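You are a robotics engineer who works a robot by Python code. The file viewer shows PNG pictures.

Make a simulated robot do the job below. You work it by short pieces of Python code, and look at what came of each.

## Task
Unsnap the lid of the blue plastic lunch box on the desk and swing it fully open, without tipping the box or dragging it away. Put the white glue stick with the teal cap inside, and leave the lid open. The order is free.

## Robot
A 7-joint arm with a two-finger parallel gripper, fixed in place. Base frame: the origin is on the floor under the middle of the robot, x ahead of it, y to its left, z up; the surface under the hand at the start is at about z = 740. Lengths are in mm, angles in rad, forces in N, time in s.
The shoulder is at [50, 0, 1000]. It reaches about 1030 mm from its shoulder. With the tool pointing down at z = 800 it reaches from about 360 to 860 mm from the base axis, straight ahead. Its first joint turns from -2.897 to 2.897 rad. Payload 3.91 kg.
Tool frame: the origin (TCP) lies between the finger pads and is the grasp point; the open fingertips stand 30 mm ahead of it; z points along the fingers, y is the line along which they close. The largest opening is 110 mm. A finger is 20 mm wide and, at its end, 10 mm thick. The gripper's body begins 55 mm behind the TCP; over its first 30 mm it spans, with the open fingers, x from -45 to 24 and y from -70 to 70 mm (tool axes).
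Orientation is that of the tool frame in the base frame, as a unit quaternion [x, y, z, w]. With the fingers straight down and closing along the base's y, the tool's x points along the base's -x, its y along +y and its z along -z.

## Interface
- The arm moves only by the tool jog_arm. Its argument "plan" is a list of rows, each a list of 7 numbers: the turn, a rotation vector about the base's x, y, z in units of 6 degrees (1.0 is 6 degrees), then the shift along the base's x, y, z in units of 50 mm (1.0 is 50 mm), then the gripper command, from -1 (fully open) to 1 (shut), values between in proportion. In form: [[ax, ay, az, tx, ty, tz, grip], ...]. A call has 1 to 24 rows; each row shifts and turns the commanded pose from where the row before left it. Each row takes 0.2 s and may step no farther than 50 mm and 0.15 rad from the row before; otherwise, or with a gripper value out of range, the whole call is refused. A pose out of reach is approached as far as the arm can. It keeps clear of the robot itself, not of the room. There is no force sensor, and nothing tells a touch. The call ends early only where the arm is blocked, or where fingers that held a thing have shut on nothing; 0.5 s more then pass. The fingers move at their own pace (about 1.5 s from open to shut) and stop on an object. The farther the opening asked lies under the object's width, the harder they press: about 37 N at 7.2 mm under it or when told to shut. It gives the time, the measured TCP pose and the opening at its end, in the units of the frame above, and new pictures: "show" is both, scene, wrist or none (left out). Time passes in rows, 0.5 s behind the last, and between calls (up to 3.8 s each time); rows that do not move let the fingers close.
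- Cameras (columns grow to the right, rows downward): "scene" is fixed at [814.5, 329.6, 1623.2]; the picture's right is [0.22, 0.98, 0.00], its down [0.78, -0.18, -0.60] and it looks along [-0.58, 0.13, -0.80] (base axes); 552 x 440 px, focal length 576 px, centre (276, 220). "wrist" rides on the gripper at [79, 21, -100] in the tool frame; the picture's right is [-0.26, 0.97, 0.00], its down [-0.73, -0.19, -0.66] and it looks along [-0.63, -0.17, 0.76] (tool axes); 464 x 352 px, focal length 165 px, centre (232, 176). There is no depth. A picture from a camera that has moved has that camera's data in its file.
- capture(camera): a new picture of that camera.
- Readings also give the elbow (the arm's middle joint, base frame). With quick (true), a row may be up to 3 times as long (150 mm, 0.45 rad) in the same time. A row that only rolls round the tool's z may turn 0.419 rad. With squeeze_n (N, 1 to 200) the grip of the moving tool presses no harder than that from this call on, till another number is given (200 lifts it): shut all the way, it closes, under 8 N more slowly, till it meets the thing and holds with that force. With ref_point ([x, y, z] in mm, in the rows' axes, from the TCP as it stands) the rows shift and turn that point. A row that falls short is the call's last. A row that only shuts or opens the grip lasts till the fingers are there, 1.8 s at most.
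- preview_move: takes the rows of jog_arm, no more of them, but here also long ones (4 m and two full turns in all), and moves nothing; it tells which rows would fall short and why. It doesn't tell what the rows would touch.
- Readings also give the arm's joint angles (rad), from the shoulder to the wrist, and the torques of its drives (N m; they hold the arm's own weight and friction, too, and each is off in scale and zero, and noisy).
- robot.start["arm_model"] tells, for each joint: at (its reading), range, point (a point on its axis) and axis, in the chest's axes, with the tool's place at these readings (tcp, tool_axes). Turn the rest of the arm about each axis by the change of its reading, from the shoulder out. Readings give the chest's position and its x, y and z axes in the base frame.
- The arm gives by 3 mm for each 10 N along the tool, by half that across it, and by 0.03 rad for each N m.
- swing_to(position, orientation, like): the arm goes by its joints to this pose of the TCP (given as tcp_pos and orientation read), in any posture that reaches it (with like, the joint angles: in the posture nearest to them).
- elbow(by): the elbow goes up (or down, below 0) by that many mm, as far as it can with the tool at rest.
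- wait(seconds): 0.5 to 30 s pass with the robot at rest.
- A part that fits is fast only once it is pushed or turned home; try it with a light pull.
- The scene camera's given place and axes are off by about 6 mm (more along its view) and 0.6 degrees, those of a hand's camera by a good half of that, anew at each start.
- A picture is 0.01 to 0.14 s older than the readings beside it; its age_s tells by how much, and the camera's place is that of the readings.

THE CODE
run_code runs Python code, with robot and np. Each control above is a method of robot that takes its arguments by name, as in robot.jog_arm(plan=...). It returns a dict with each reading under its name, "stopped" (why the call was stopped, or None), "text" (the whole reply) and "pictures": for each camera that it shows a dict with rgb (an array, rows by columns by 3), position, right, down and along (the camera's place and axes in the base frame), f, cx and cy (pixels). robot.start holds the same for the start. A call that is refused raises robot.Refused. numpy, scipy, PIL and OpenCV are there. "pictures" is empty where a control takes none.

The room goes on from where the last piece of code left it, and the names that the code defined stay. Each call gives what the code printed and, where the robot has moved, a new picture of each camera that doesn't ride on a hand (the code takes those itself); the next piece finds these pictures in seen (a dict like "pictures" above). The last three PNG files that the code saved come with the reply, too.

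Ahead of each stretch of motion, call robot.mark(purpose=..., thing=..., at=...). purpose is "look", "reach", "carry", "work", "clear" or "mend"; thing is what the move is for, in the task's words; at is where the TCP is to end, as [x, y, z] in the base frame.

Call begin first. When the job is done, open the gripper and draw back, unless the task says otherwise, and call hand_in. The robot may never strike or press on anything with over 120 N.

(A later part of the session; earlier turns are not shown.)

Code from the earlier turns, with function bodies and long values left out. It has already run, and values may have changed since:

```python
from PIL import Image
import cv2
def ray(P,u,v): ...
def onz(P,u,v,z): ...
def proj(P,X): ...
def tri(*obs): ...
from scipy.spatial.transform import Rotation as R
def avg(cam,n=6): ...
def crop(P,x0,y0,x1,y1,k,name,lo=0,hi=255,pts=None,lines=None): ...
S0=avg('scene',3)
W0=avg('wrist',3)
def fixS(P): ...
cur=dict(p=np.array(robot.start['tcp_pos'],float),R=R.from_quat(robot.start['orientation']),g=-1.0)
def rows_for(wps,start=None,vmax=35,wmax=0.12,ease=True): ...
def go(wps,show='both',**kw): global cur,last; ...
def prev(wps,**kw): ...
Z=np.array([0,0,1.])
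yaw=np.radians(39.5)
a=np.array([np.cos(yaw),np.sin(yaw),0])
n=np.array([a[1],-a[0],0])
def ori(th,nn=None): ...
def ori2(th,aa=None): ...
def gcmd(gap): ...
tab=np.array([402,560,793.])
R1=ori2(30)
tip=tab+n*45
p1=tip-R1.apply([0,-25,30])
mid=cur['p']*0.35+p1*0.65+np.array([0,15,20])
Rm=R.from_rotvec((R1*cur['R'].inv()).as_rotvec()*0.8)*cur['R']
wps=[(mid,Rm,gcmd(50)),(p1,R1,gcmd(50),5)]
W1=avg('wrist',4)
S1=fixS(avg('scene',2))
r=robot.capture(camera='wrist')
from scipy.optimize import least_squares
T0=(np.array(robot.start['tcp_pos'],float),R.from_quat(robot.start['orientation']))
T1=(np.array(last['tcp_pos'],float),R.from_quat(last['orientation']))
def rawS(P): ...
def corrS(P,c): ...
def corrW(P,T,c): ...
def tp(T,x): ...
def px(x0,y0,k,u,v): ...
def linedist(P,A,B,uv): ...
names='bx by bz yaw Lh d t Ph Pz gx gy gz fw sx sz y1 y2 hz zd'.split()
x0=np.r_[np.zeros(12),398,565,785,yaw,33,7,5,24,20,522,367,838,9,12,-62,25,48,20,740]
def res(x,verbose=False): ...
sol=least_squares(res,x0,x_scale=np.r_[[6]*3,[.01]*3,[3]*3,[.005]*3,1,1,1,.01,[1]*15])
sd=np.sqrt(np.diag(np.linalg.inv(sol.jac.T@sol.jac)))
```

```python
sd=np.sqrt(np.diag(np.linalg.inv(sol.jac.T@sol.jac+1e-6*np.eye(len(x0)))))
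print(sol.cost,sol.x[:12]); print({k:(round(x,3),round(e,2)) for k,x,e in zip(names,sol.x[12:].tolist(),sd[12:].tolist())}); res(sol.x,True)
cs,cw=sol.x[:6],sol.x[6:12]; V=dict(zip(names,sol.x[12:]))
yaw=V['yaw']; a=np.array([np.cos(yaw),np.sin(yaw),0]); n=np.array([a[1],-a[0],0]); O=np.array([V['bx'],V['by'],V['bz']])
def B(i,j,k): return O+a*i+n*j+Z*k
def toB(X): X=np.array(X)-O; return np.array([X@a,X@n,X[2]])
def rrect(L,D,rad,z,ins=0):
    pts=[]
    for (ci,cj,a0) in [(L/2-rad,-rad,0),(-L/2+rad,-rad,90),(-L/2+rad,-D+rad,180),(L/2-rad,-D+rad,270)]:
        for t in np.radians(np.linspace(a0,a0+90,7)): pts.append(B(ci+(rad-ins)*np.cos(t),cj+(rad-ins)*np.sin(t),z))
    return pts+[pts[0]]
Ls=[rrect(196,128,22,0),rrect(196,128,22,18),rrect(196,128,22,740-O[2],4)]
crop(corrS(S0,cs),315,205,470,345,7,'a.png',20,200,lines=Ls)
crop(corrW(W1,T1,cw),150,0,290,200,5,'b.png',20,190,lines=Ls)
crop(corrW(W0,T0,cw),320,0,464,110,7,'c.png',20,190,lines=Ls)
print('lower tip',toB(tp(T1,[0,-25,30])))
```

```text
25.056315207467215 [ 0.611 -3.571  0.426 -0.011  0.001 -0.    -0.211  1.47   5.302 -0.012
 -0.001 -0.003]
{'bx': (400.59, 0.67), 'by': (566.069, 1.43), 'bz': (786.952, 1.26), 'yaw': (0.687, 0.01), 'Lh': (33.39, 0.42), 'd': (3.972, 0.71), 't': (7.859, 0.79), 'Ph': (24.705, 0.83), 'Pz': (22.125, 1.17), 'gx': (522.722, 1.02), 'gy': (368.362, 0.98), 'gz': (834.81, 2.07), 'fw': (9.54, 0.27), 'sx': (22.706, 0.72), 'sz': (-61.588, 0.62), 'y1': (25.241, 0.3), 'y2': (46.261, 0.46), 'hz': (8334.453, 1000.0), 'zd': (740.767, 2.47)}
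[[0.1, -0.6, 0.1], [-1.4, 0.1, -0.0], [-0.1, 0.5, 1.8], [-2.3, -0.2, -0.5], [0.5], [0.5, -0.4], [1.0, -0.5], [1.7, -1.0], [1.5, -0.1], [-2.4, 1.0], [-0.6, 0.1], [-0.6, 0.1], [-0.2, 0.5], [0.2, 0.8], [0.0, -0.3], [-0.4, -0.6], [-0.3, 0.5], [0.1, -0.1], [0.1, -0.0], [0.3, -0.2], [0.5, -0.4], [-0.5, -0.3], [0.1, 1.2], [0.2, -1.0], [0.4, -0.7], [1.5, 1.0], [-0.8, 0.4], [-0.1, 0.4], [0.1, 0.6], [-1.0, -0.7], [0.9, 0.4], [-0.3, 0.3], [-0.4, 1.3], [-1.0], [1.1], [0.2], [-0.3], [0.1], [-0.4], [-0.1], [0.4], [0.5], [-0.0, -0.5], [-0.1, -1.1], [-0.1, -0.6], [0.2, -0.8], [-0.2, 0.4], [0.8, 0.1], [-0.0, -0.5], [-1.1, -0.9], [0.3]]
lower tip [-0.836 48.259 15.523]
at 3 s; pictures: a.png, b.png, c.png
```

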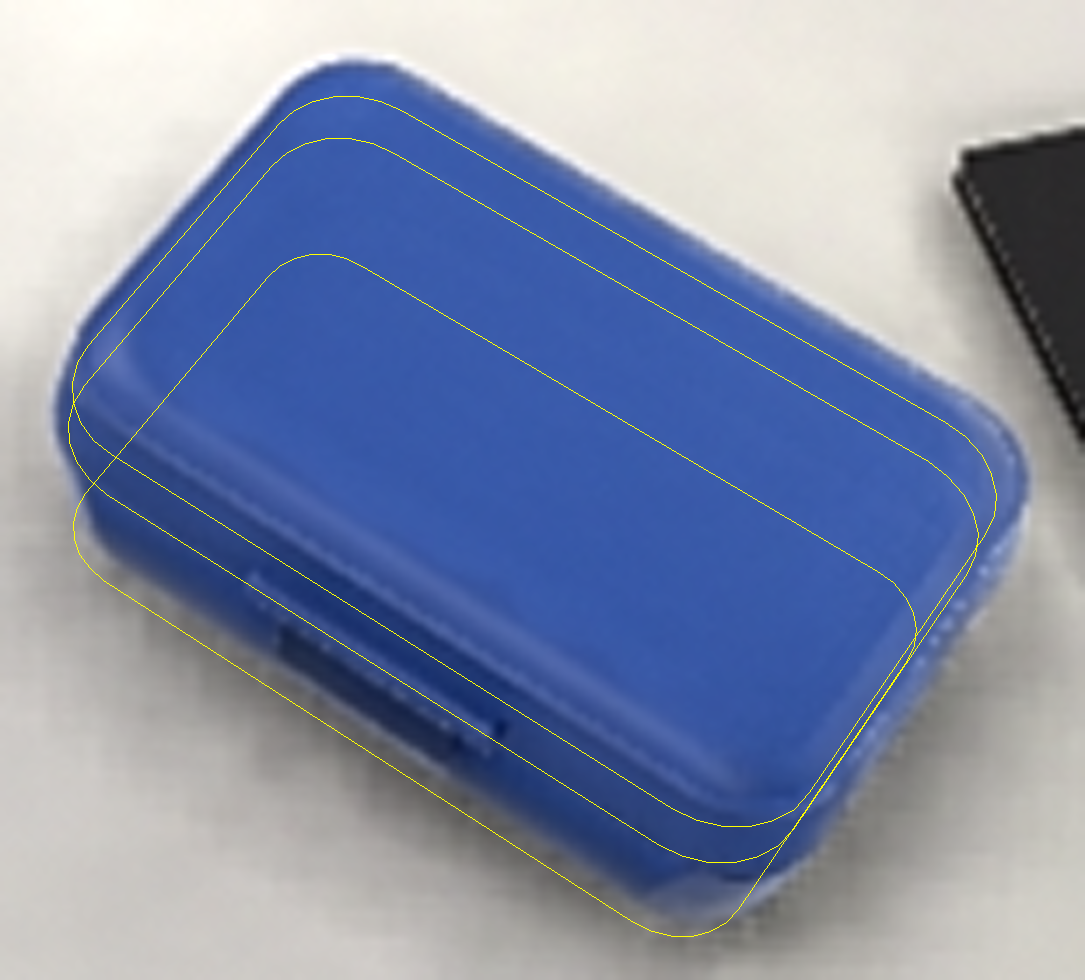

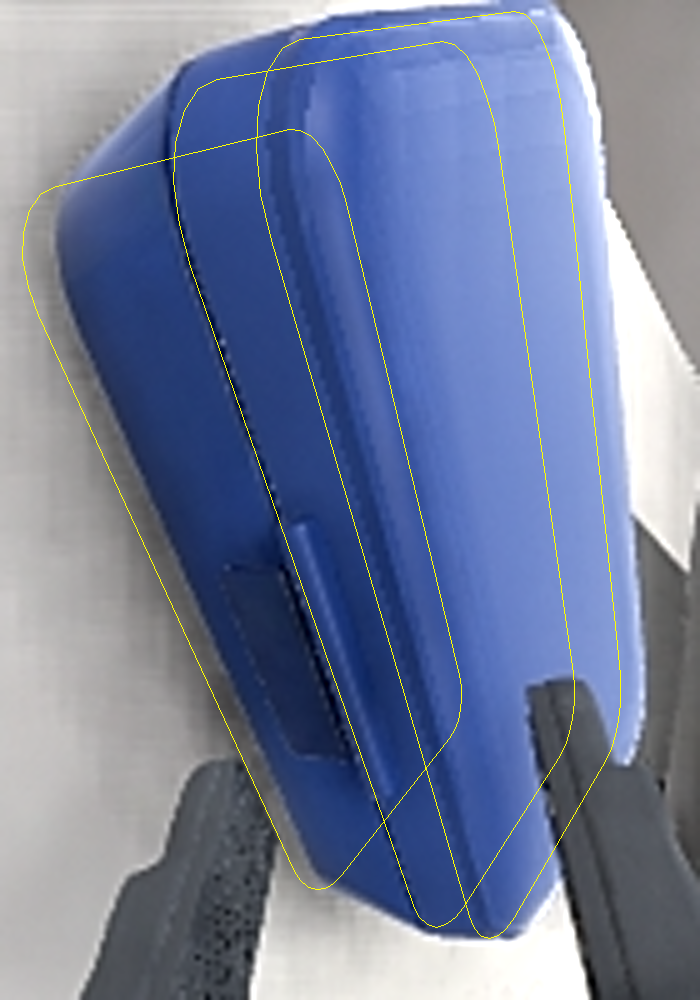

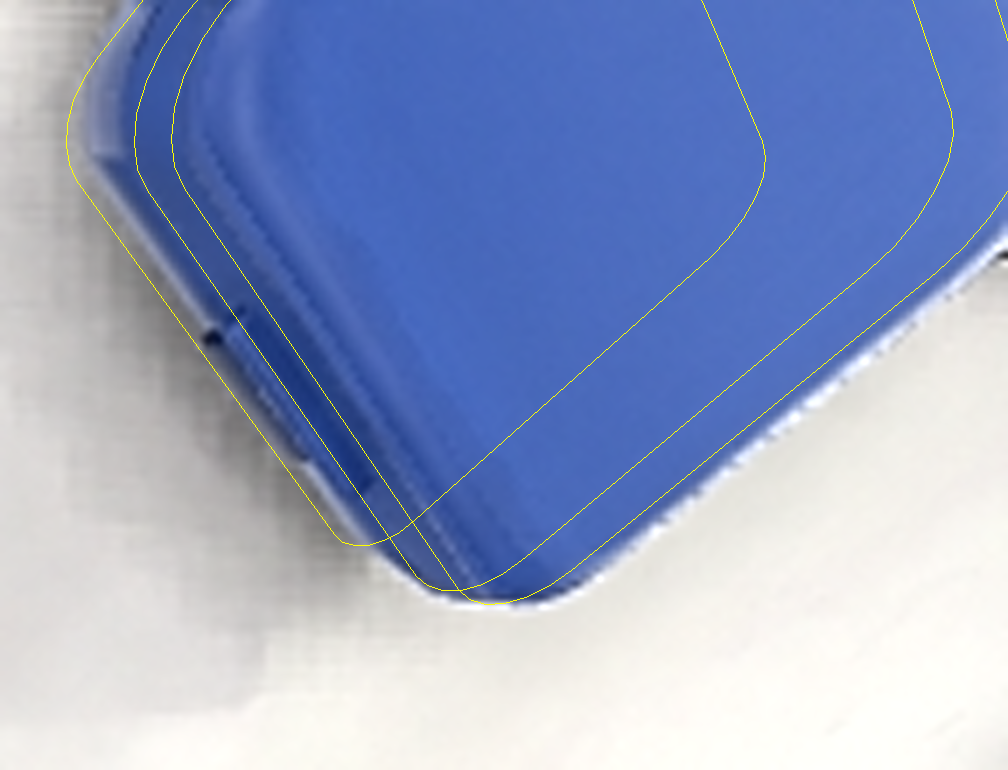

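```python
def virt(P,target,fov_mm,size=(1000,600),lo=20,hi=150):
    o=P['position']; d=np.array(target)-o; dist=np.linalg.norm(d); d/=dist
    r=np.cross(d,Z); r/=np.linalg.norm(r); dn=np.cross(d,r)
    s=fov_mm/size[0]; uu,vv=np.meshgrid((np.arange(size[0])-size[0]/2)*s,(np.arange(size[1])-size[1]/2)*s)
    X=np.array(target)+uu[...,None]*r+vv[...,None]*dn
    q=(proj(P,X)-0.5).astype(np.float32)
    im=cv2.remap(np.asarray(P['rgb'],np.float32),q[...,0],q[...,1],cv2.INTER_LANCZOS4)
    return dict(position=o,right=r,down=dn,along=d,f=dist/s,cx=size[0]/2,cy=size[1]/2,rgb=np.clip((im-lo)/(hi-lo)*255,0,255))
vs=[virt(P,O,110) for P in (corrS(S0,cs),corrW(W1,T1,cw),corrW(W0,T0,cw))]
for v_,nm in zip(vs,'abc'):
    Image.fromarray(v_['rgb'].astype(np.uint8)).save(nm+'.png'); print(toB(v_['position']))
```

```text
[168.261 448.481 836.675]
[-79.042 132.579 119.081]
[-235.051  125.754  401.747]
at 3 s; pictures: a.png, b.png, c.png
```

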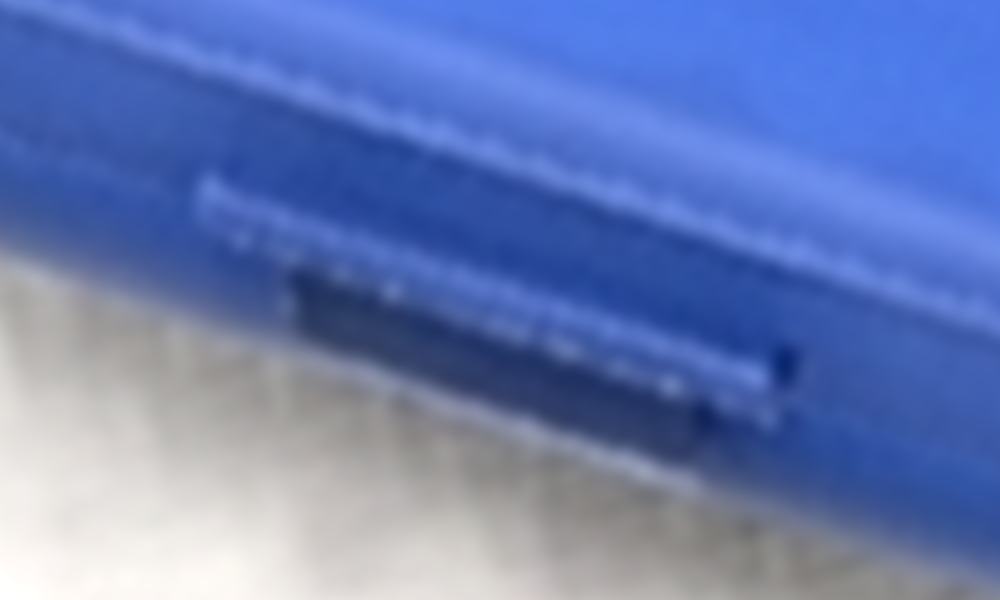

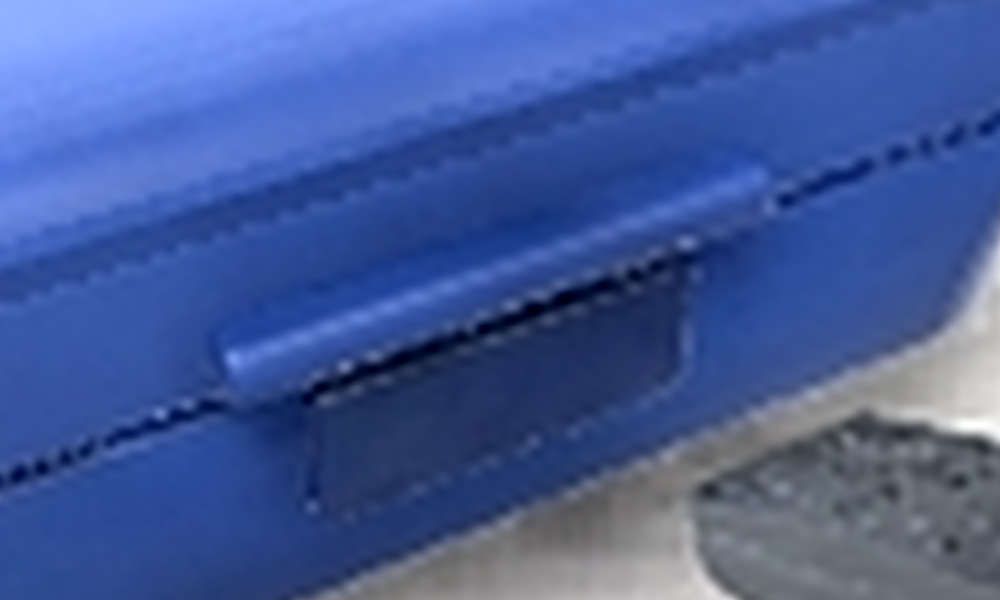

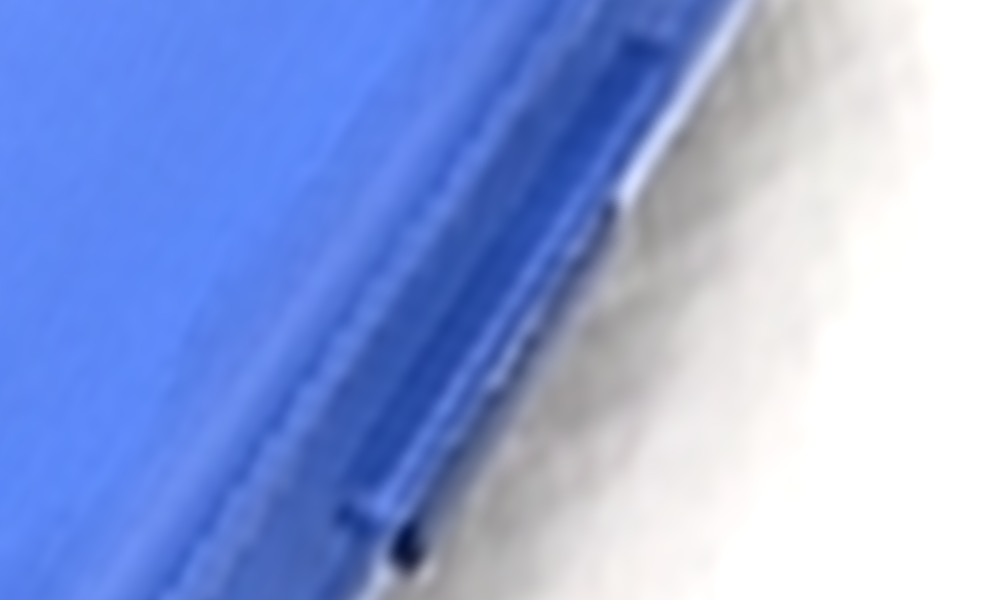

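```python
cur['p']=T1[0].copy()-np.array([0,0.7,0])
def tcp_for(tipB,Rr,gap): return B(*tipB)-Rr.apply([0,-gap/2,30])
R2=ori2(30)
wps=[(tcp_for((0,16,-8),R2,70),R2,gcmd(70),4),(tcp_for((0,5,-9),R2,70),R2,None,2),(tcp_for((0,1.5,-9),R2,70),R2,None,1)]
robot.mark(purpose='reach',thing='lip of the lunch box lid',at=wps[-1][0].tolist())
r=go(wps)
def look(r):
    T=(np.array(r['tcp_pos'],float),R.from_quat(r['orientation']))
    return T,corrW(avg('wrist',3),T,cw),corrS(avg('scene',2),cs)
T2,W2,S2=look(r)
print('tip',toB(tp(T2,[0,-r['finger_gap']/2,30])))
lip=[B(-33.4,0,7.9),B(-33.4,4,7.9),B(33.4,4,7.9),B(33.4,0,7.9)]
Ls=[rrect(204,136,24,0),lip]
crop(W2,60,0,330,250,4,'a.png',20,190,lines=Ls)
crop(virt(W2,O,110),0,0,1000,600,1,'b.png',lines=[lip,[B(-70,0,0),B(70,0,0)]])
crop(S2,240,200,480,430,5,'c.png',0,200,lines=[rrect(204,136,24,24)])
```

```text
rows 7 t 5.1 tcp [407.0, 555.3, 823.1] err [ 0.1 -3.1 -0.2] rot err [0.002 0.001 0.006] gap 70.1
 q [-0.476, 0.958, 0.365, 1.578, 1.005, 0.944, -0.745] tau [0.55, -25.31, 2.77, -7.66, 0.69, 0.68, -0.07] elbow [366.8, 178.1, 1210.2]
tip [-1.917  3.853 -9.19 ]
at 5 s; pictures: scene, a.png, b.png, c.png
```

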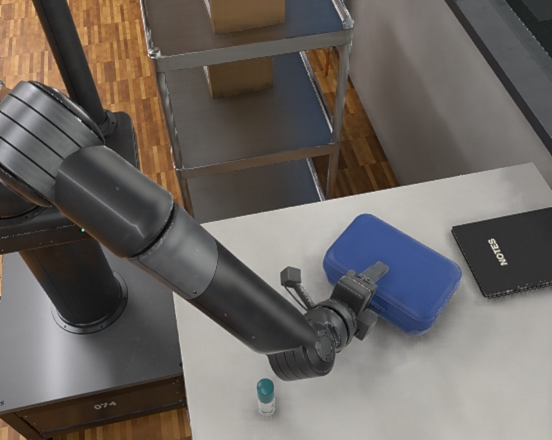

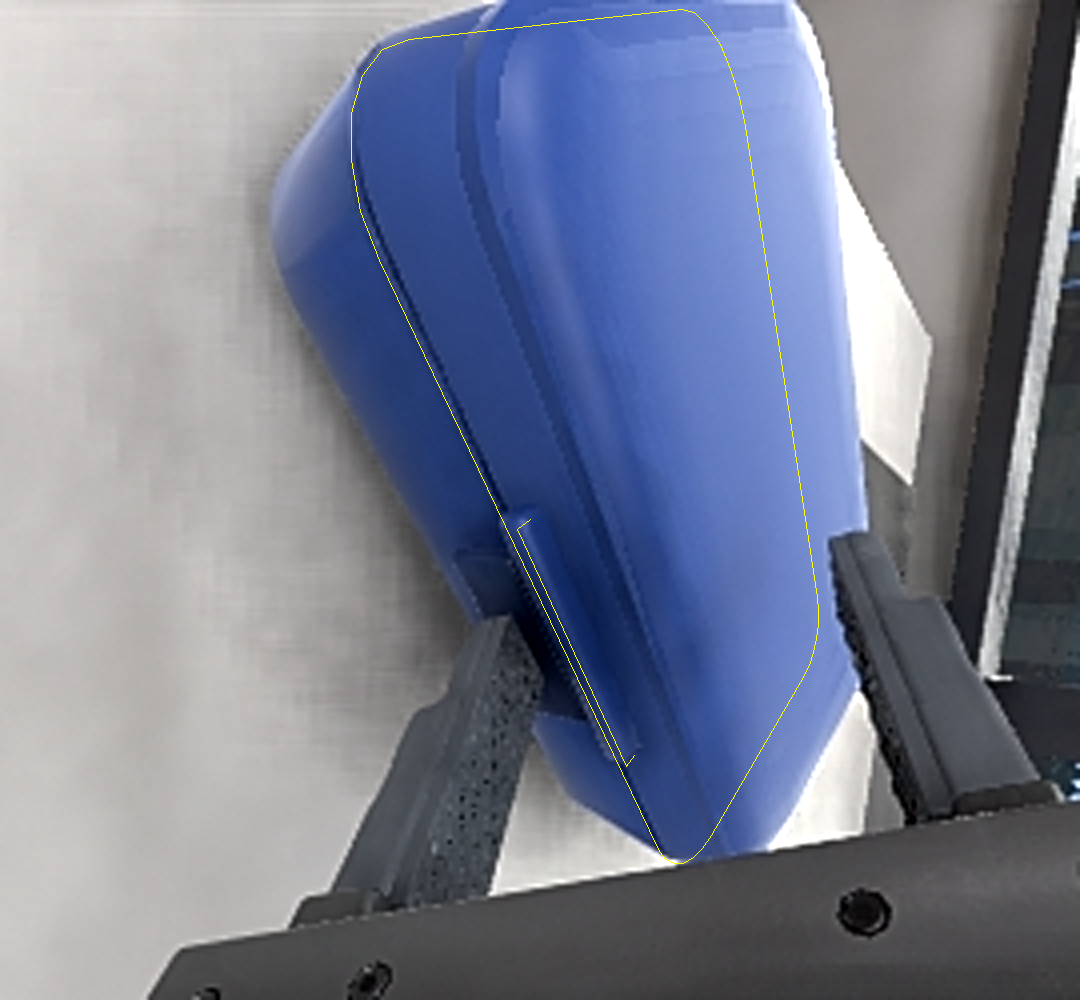

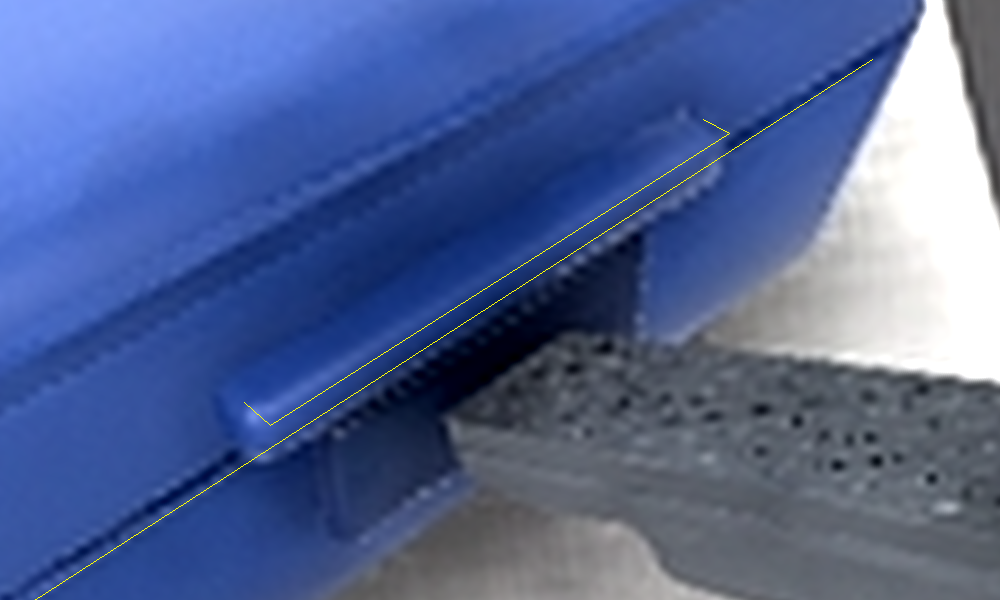

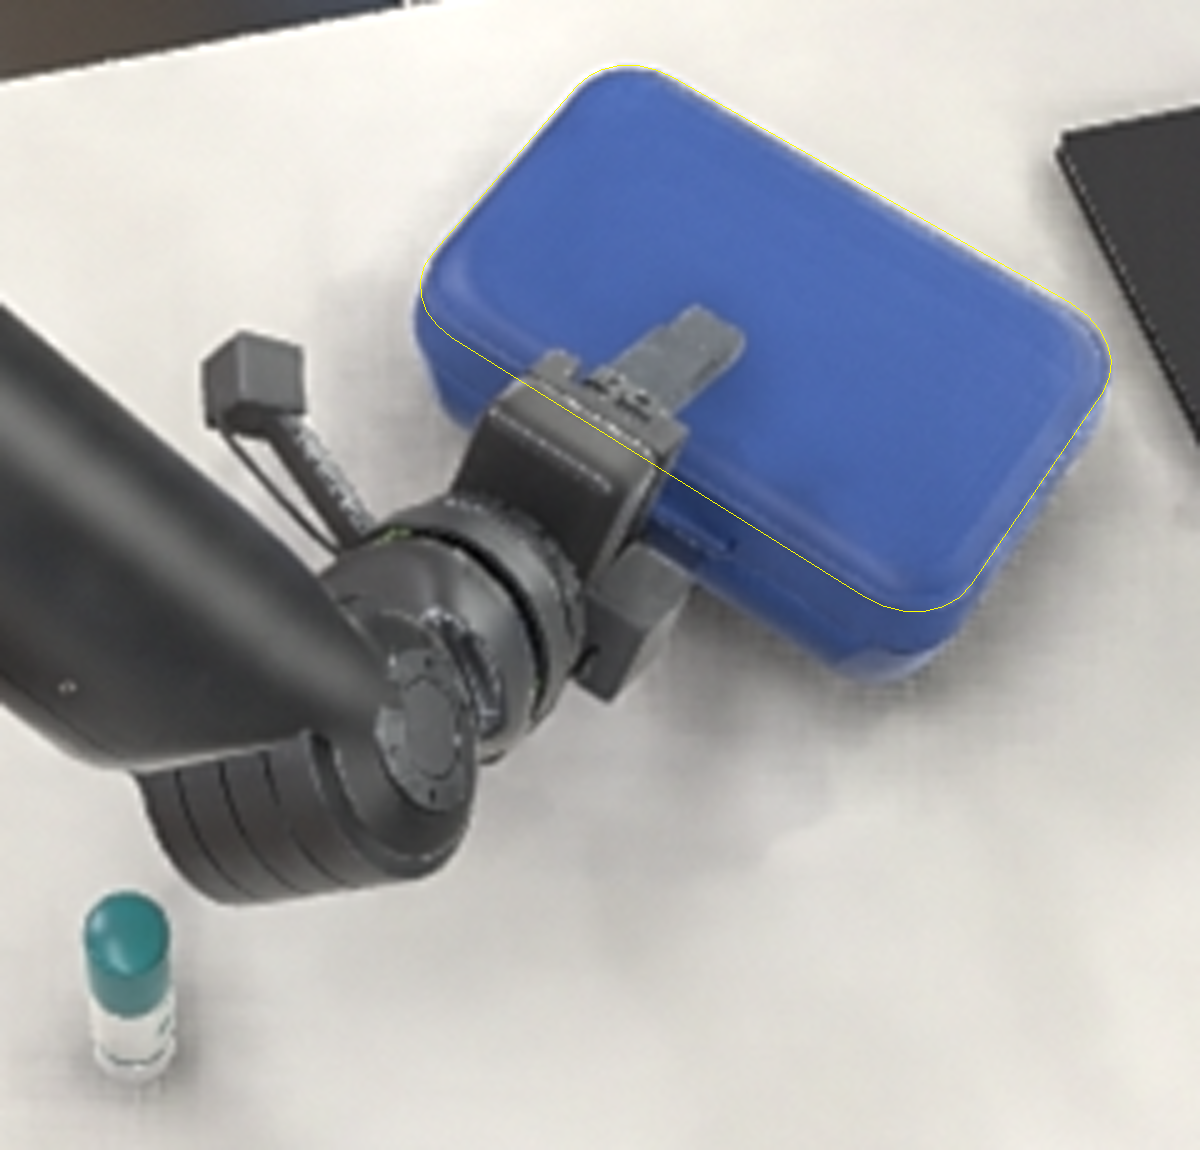

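```python
def blueness(P):
    x=np.asarray(P['rgb'],np.float32); return x[...,0]/(x[...,2]+1)
def shift(Pa,Pb,box):
    x0,y0,x1,y1=box
    A=np.asarray(Pa['rgb'],np.float32)[y0:y1,x0:x1,0]; Bm=np.asarray(Pb['rgb'],np.float32)[y0:y1,x0:x1,0]
    cc,M=cv2.findTransformECC(A,Bm,np.eye(2,3,dtype=np.float32),cv2.MOTION_TRANSLATION,(3,100,1e-6),None,1); return M[:,2],cc
for b in [(350,205,385,230),(440,252,466,290),(400,318,435,342)]: print(shift(S0,S2,b))
crop(W2,160,115,240,200,12,'a.png',10,140)
```

```text
(array([-0.006,  0.008], dtype=float32), 0.9999322103495693)
(array([0.007, 0.003], dtype=float32), 0.9997856094015541)
(array([-0.393,  0.094], dtype=float32), 0.9703786581310001)
at 5 s; pictures: a.png
```

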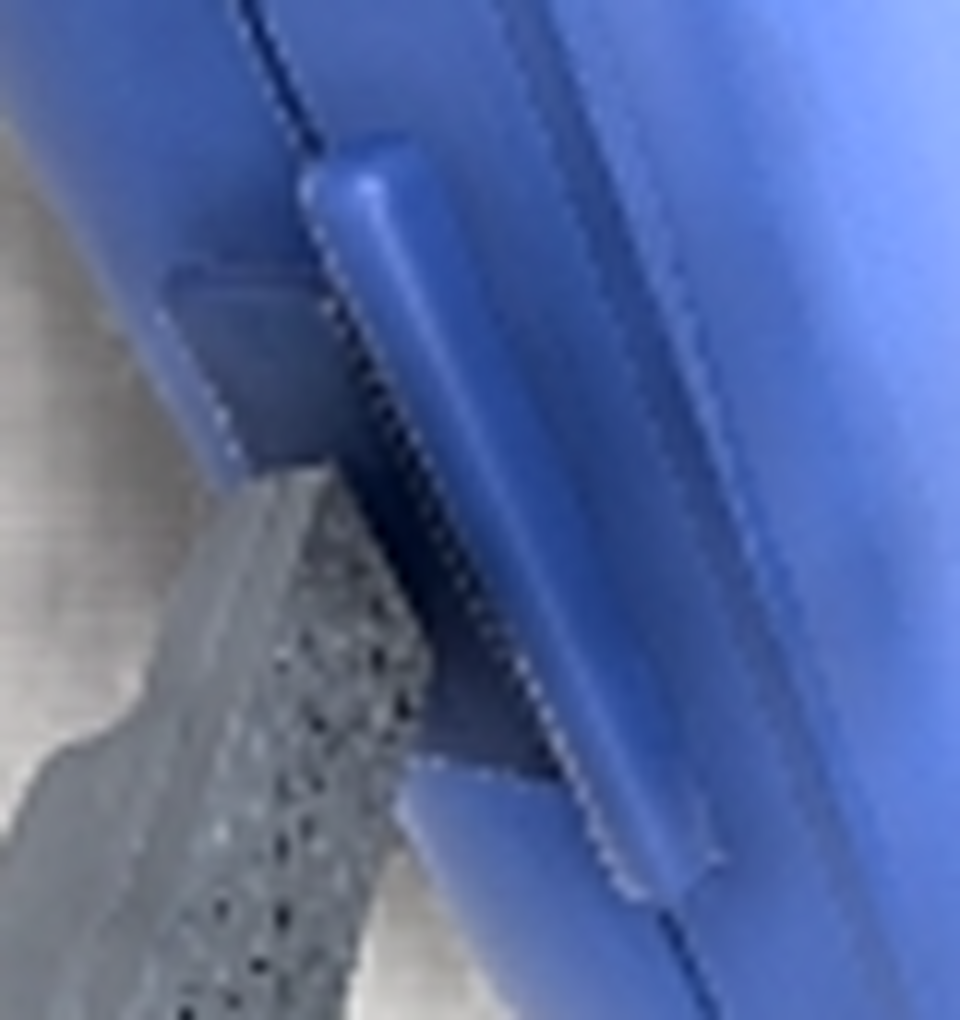

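```python
wps=[(tcp_for((0,-1.5,-6),R2,70),R2,None,2),(tcp_for((0,-2.5,8),R2,70),R2,None,5)]
robot.mark(purpose='work',thing='lid of the lunch box',at=wps[-1][0].tolist())
r=go(wps)
T3,W3,S3=look(r)
print('tip',toB(tp(T3,[0,-r['finger_gap']/2,30])))
for b in [(350,205,385,230),(440,252,466,290),(400,318,435,342)]:
    try: print(shift(S0,S3,b))
    except Exception as e: print('no')
crop(W3,60,0,330,250,4,'a.png',20,190,lines=Ls)
crop(virt(W3,O,160),0,0,1000,600,1,'b.png',lines=[[B(-70,0,0),B(70,0,0)]])
crop(S3,240,200,480,430,5,'c.png',0,200,lines=[rrect(204,136,24,24)])
```

```text
rows 7 t 6.8 tcp [405.0, 558.5, 841.2] err [ 0.6 -2.9  0.9] rot err [0.002 0.001 0.006] gap 70.2
 q [-0.478, 0.93, 0.37, 1.583, 1.002, 0.949, -0.721] tau [0.56, -24.94, 3.67, -8.17, 0.7, 0.74, -0.05] elbow [362.0, 178.7, 1217.9]
tip [-1.434  0.135  8.867]
(array([ 0.344, -1.24 ], dtype=float32), 0.9742949440274362)
(array([ 0.103, -0.796], dtype=float32), 0.9741396973828383)
(array([-0.083, -0.564], dtype=float32), 0.957947607409812)
at 7 s; pictures: scene, a.png, b.png, c.png
```

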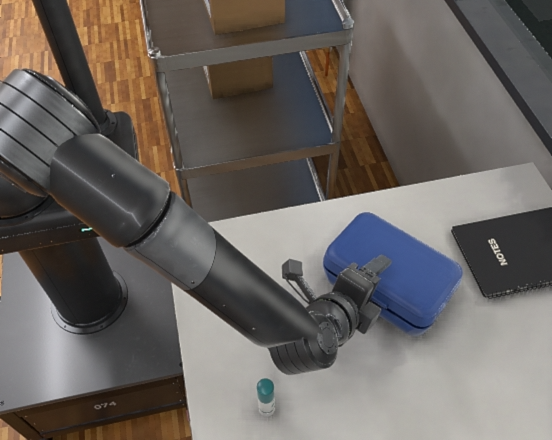

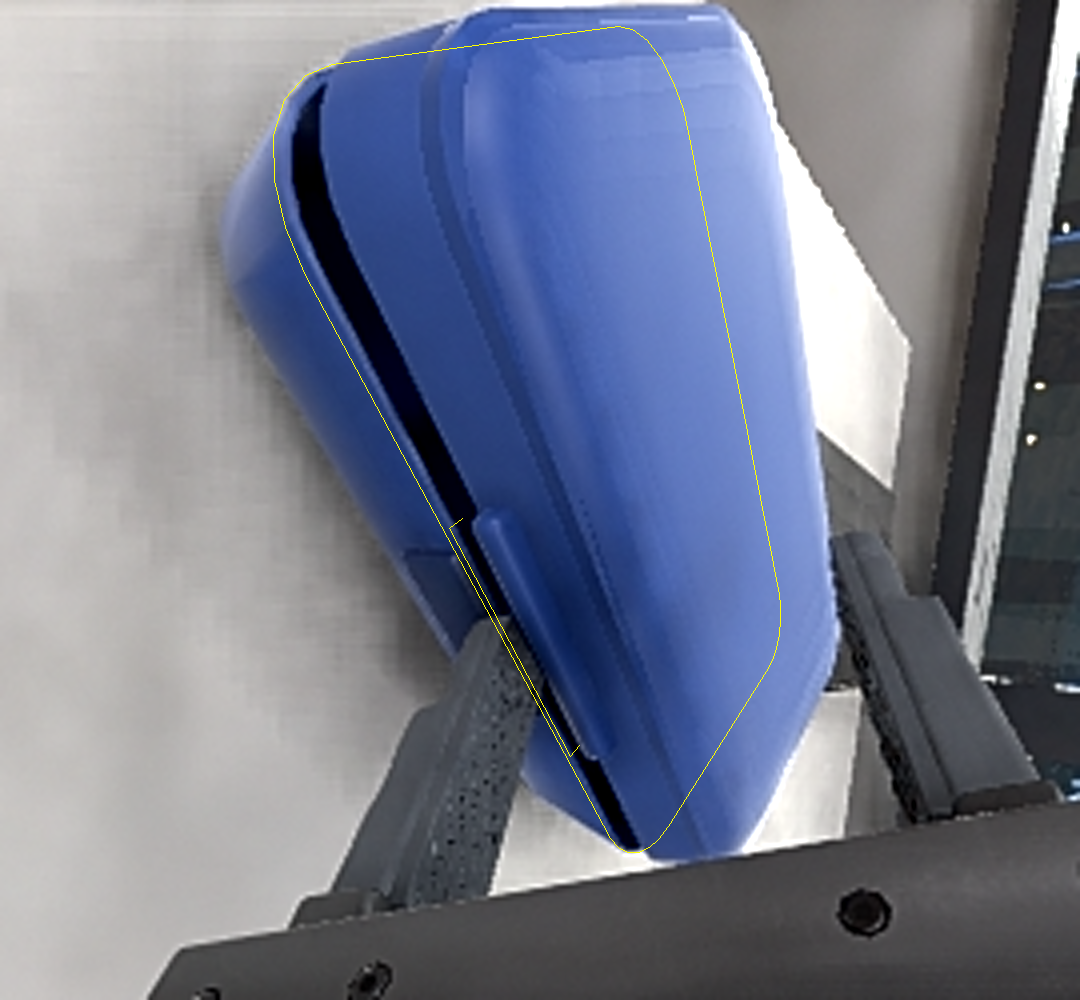

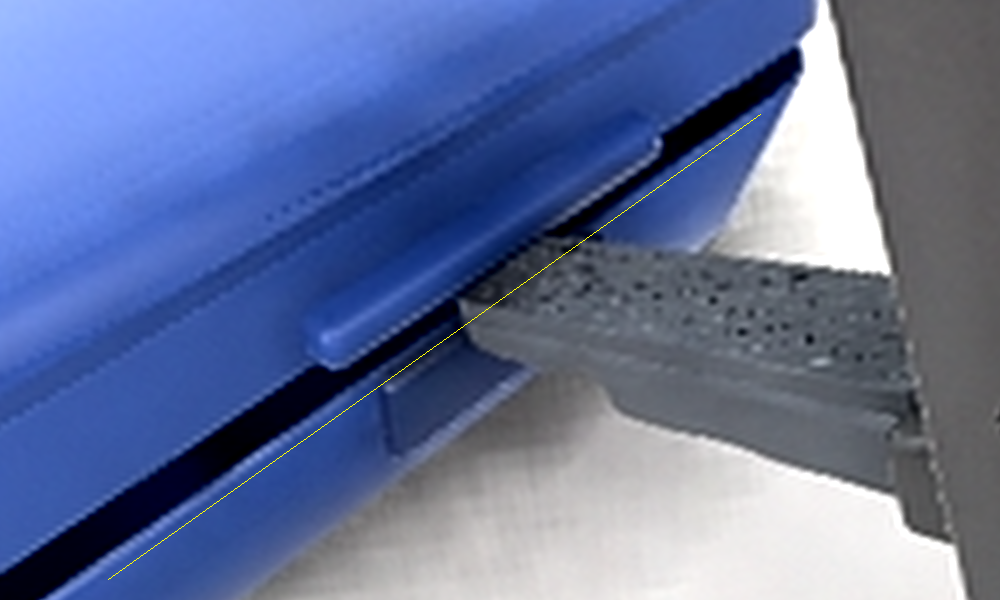

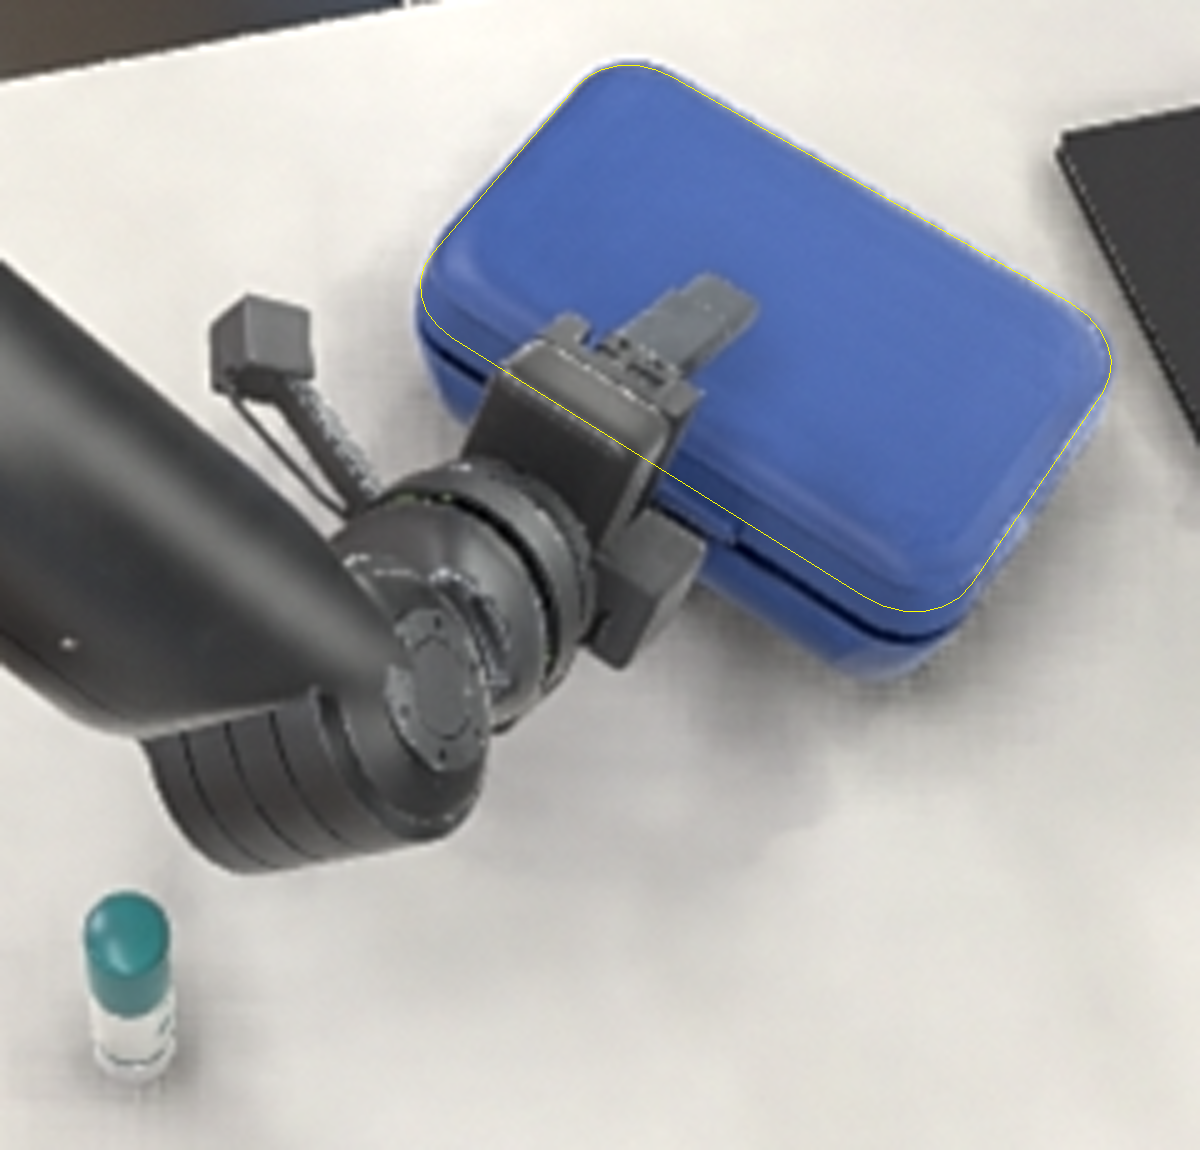

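```python
cur['p']=cur['p']+np.array([0.3,-2.6,0.3])
HN=-138
def arc(phi,rad,tilt,gap,k=1):
    Rr=ori2(tilt); f=np.radians(phi)
    return (tcp_for((0,HN+rad*np.cos(f),rad*np.sin(f)),Rr,gap),Rr,gcmd(gap),k)
spec=[(6,135,30,70),(10,131,30,70),(15,127,30,68),(21,123,31,63),(27,120,33,58),(33,119,36,53),(39,118,40,48),(45,118,45,48),(51,118,50,48),(57,118,55,48),(63,118,60,48),(69,118,65,48),(75,118,70,48),(81,118,75,48),(86,118,79,48),(90,118,82,48)]
wps=[arc(*s) for s in spec]
r=prev(wps)
r2=prev([arc(60,118,58,48),arc(90,118,82,48),arc(100,118,88,48),arc(110,118,92,48),arc(120,118,92,48),arc(140,115,88,48),arc(160,112,85,48),arc(185,110,85,48)])
if 'every row' in r['text']:
    robot.mark(purpose='work',thing='lid of the lunch box',at=wps[-1][0].tolist())
    r=go(wps)
    T4,W4,S4=look(r)
    print('tip',toB(tp(T4,[0,-r['finger_gap']/2,30])))
    def lidline(phi,z=0,hn=-136,hz=0):
        out=[];f=np.radians(phi)
        for X in rrect(204,136,24,z):
            i,j,k=toB(X); j-=hn;k-=hz
            out.append(B(i,hn+j*np.cos(f)-k*np.sin(f),hz+j*np.sin(f)+k*np.cos(f)))
        return out
    crop(W4,0,0,464,352,3,'a.png',0,220,lines=[rrect(204,136,24,0),lidline(90)])
    crop(S4,240,100,520,400,4,'c.png',0,200,lines=[rrect(204,136,24,0),lidline(90)])
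```

```text
every row is in reach
every row is in reach
rows 16 t 10.5 tcp [301.1, 688.8, 936.6] err [ 0.5  0.9 -1.4] rot err [ 0.003  0.    -0.002] gap 48.3
 q [-1.262, 0.826, -0.141, 1.14, 0.253, 1.127, 0.382] tau [0.22, -27.72, -1.98, -11.14, 0.31, -0.06, -0.04] elbow [155.2, 320.3, 1257.0]
tip [   0.921 -138.318  116.538]
at 10 s; pictures: scene, a.png, c.png
```

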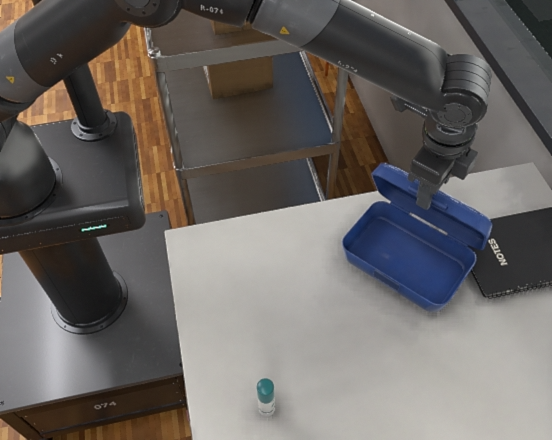

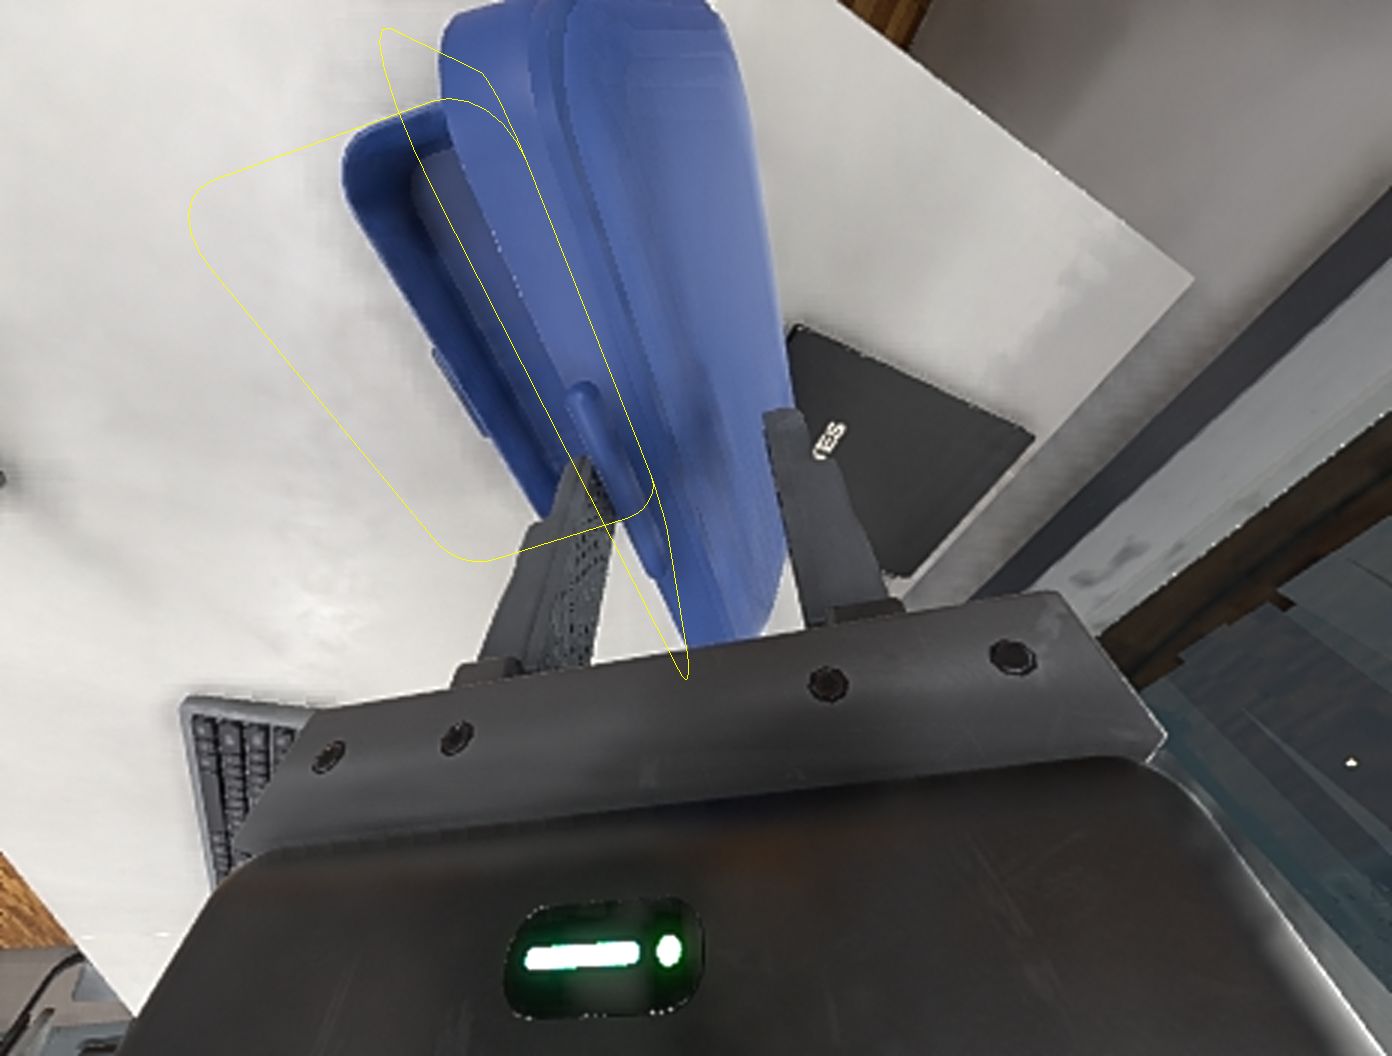

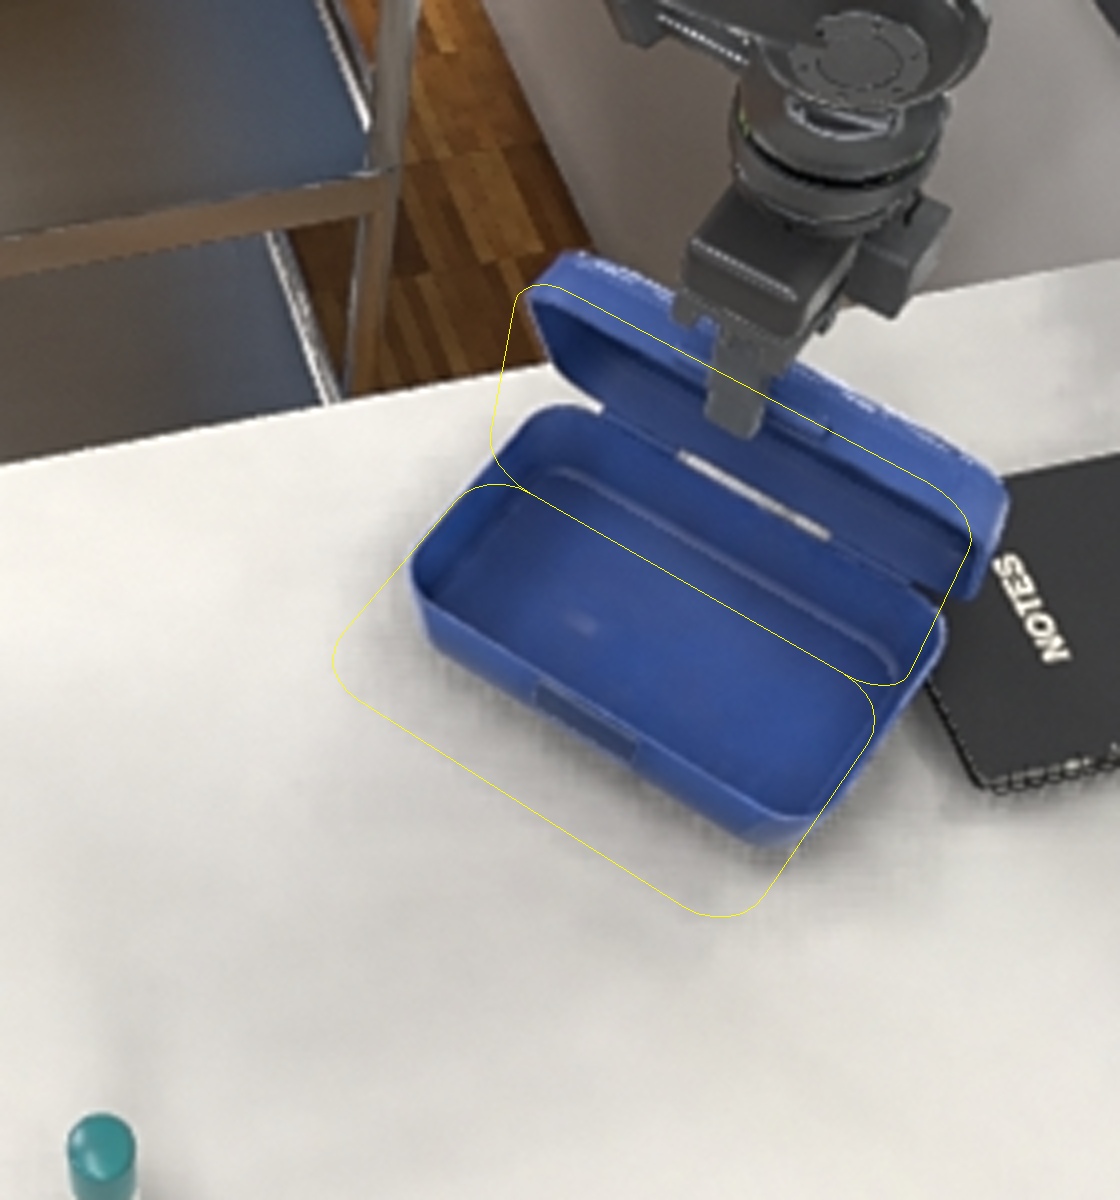

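```python
crop(S4,330,150,510,325,6,'a.png',0,190)
crop(W4,100,0,300,230,5,'b.png',0,190)
print(shift(S0,S4,(485,235,515,272)), shift(S0,S4,(480,280,540,305)))
```

```text
(array([0.021, 0.014], dtype=float32), 0.9951763517337152) (array([-0.108, -0.045], dtype=float32), 0.994052773914886)
at 10 s; pictures: a.png, b.png
```

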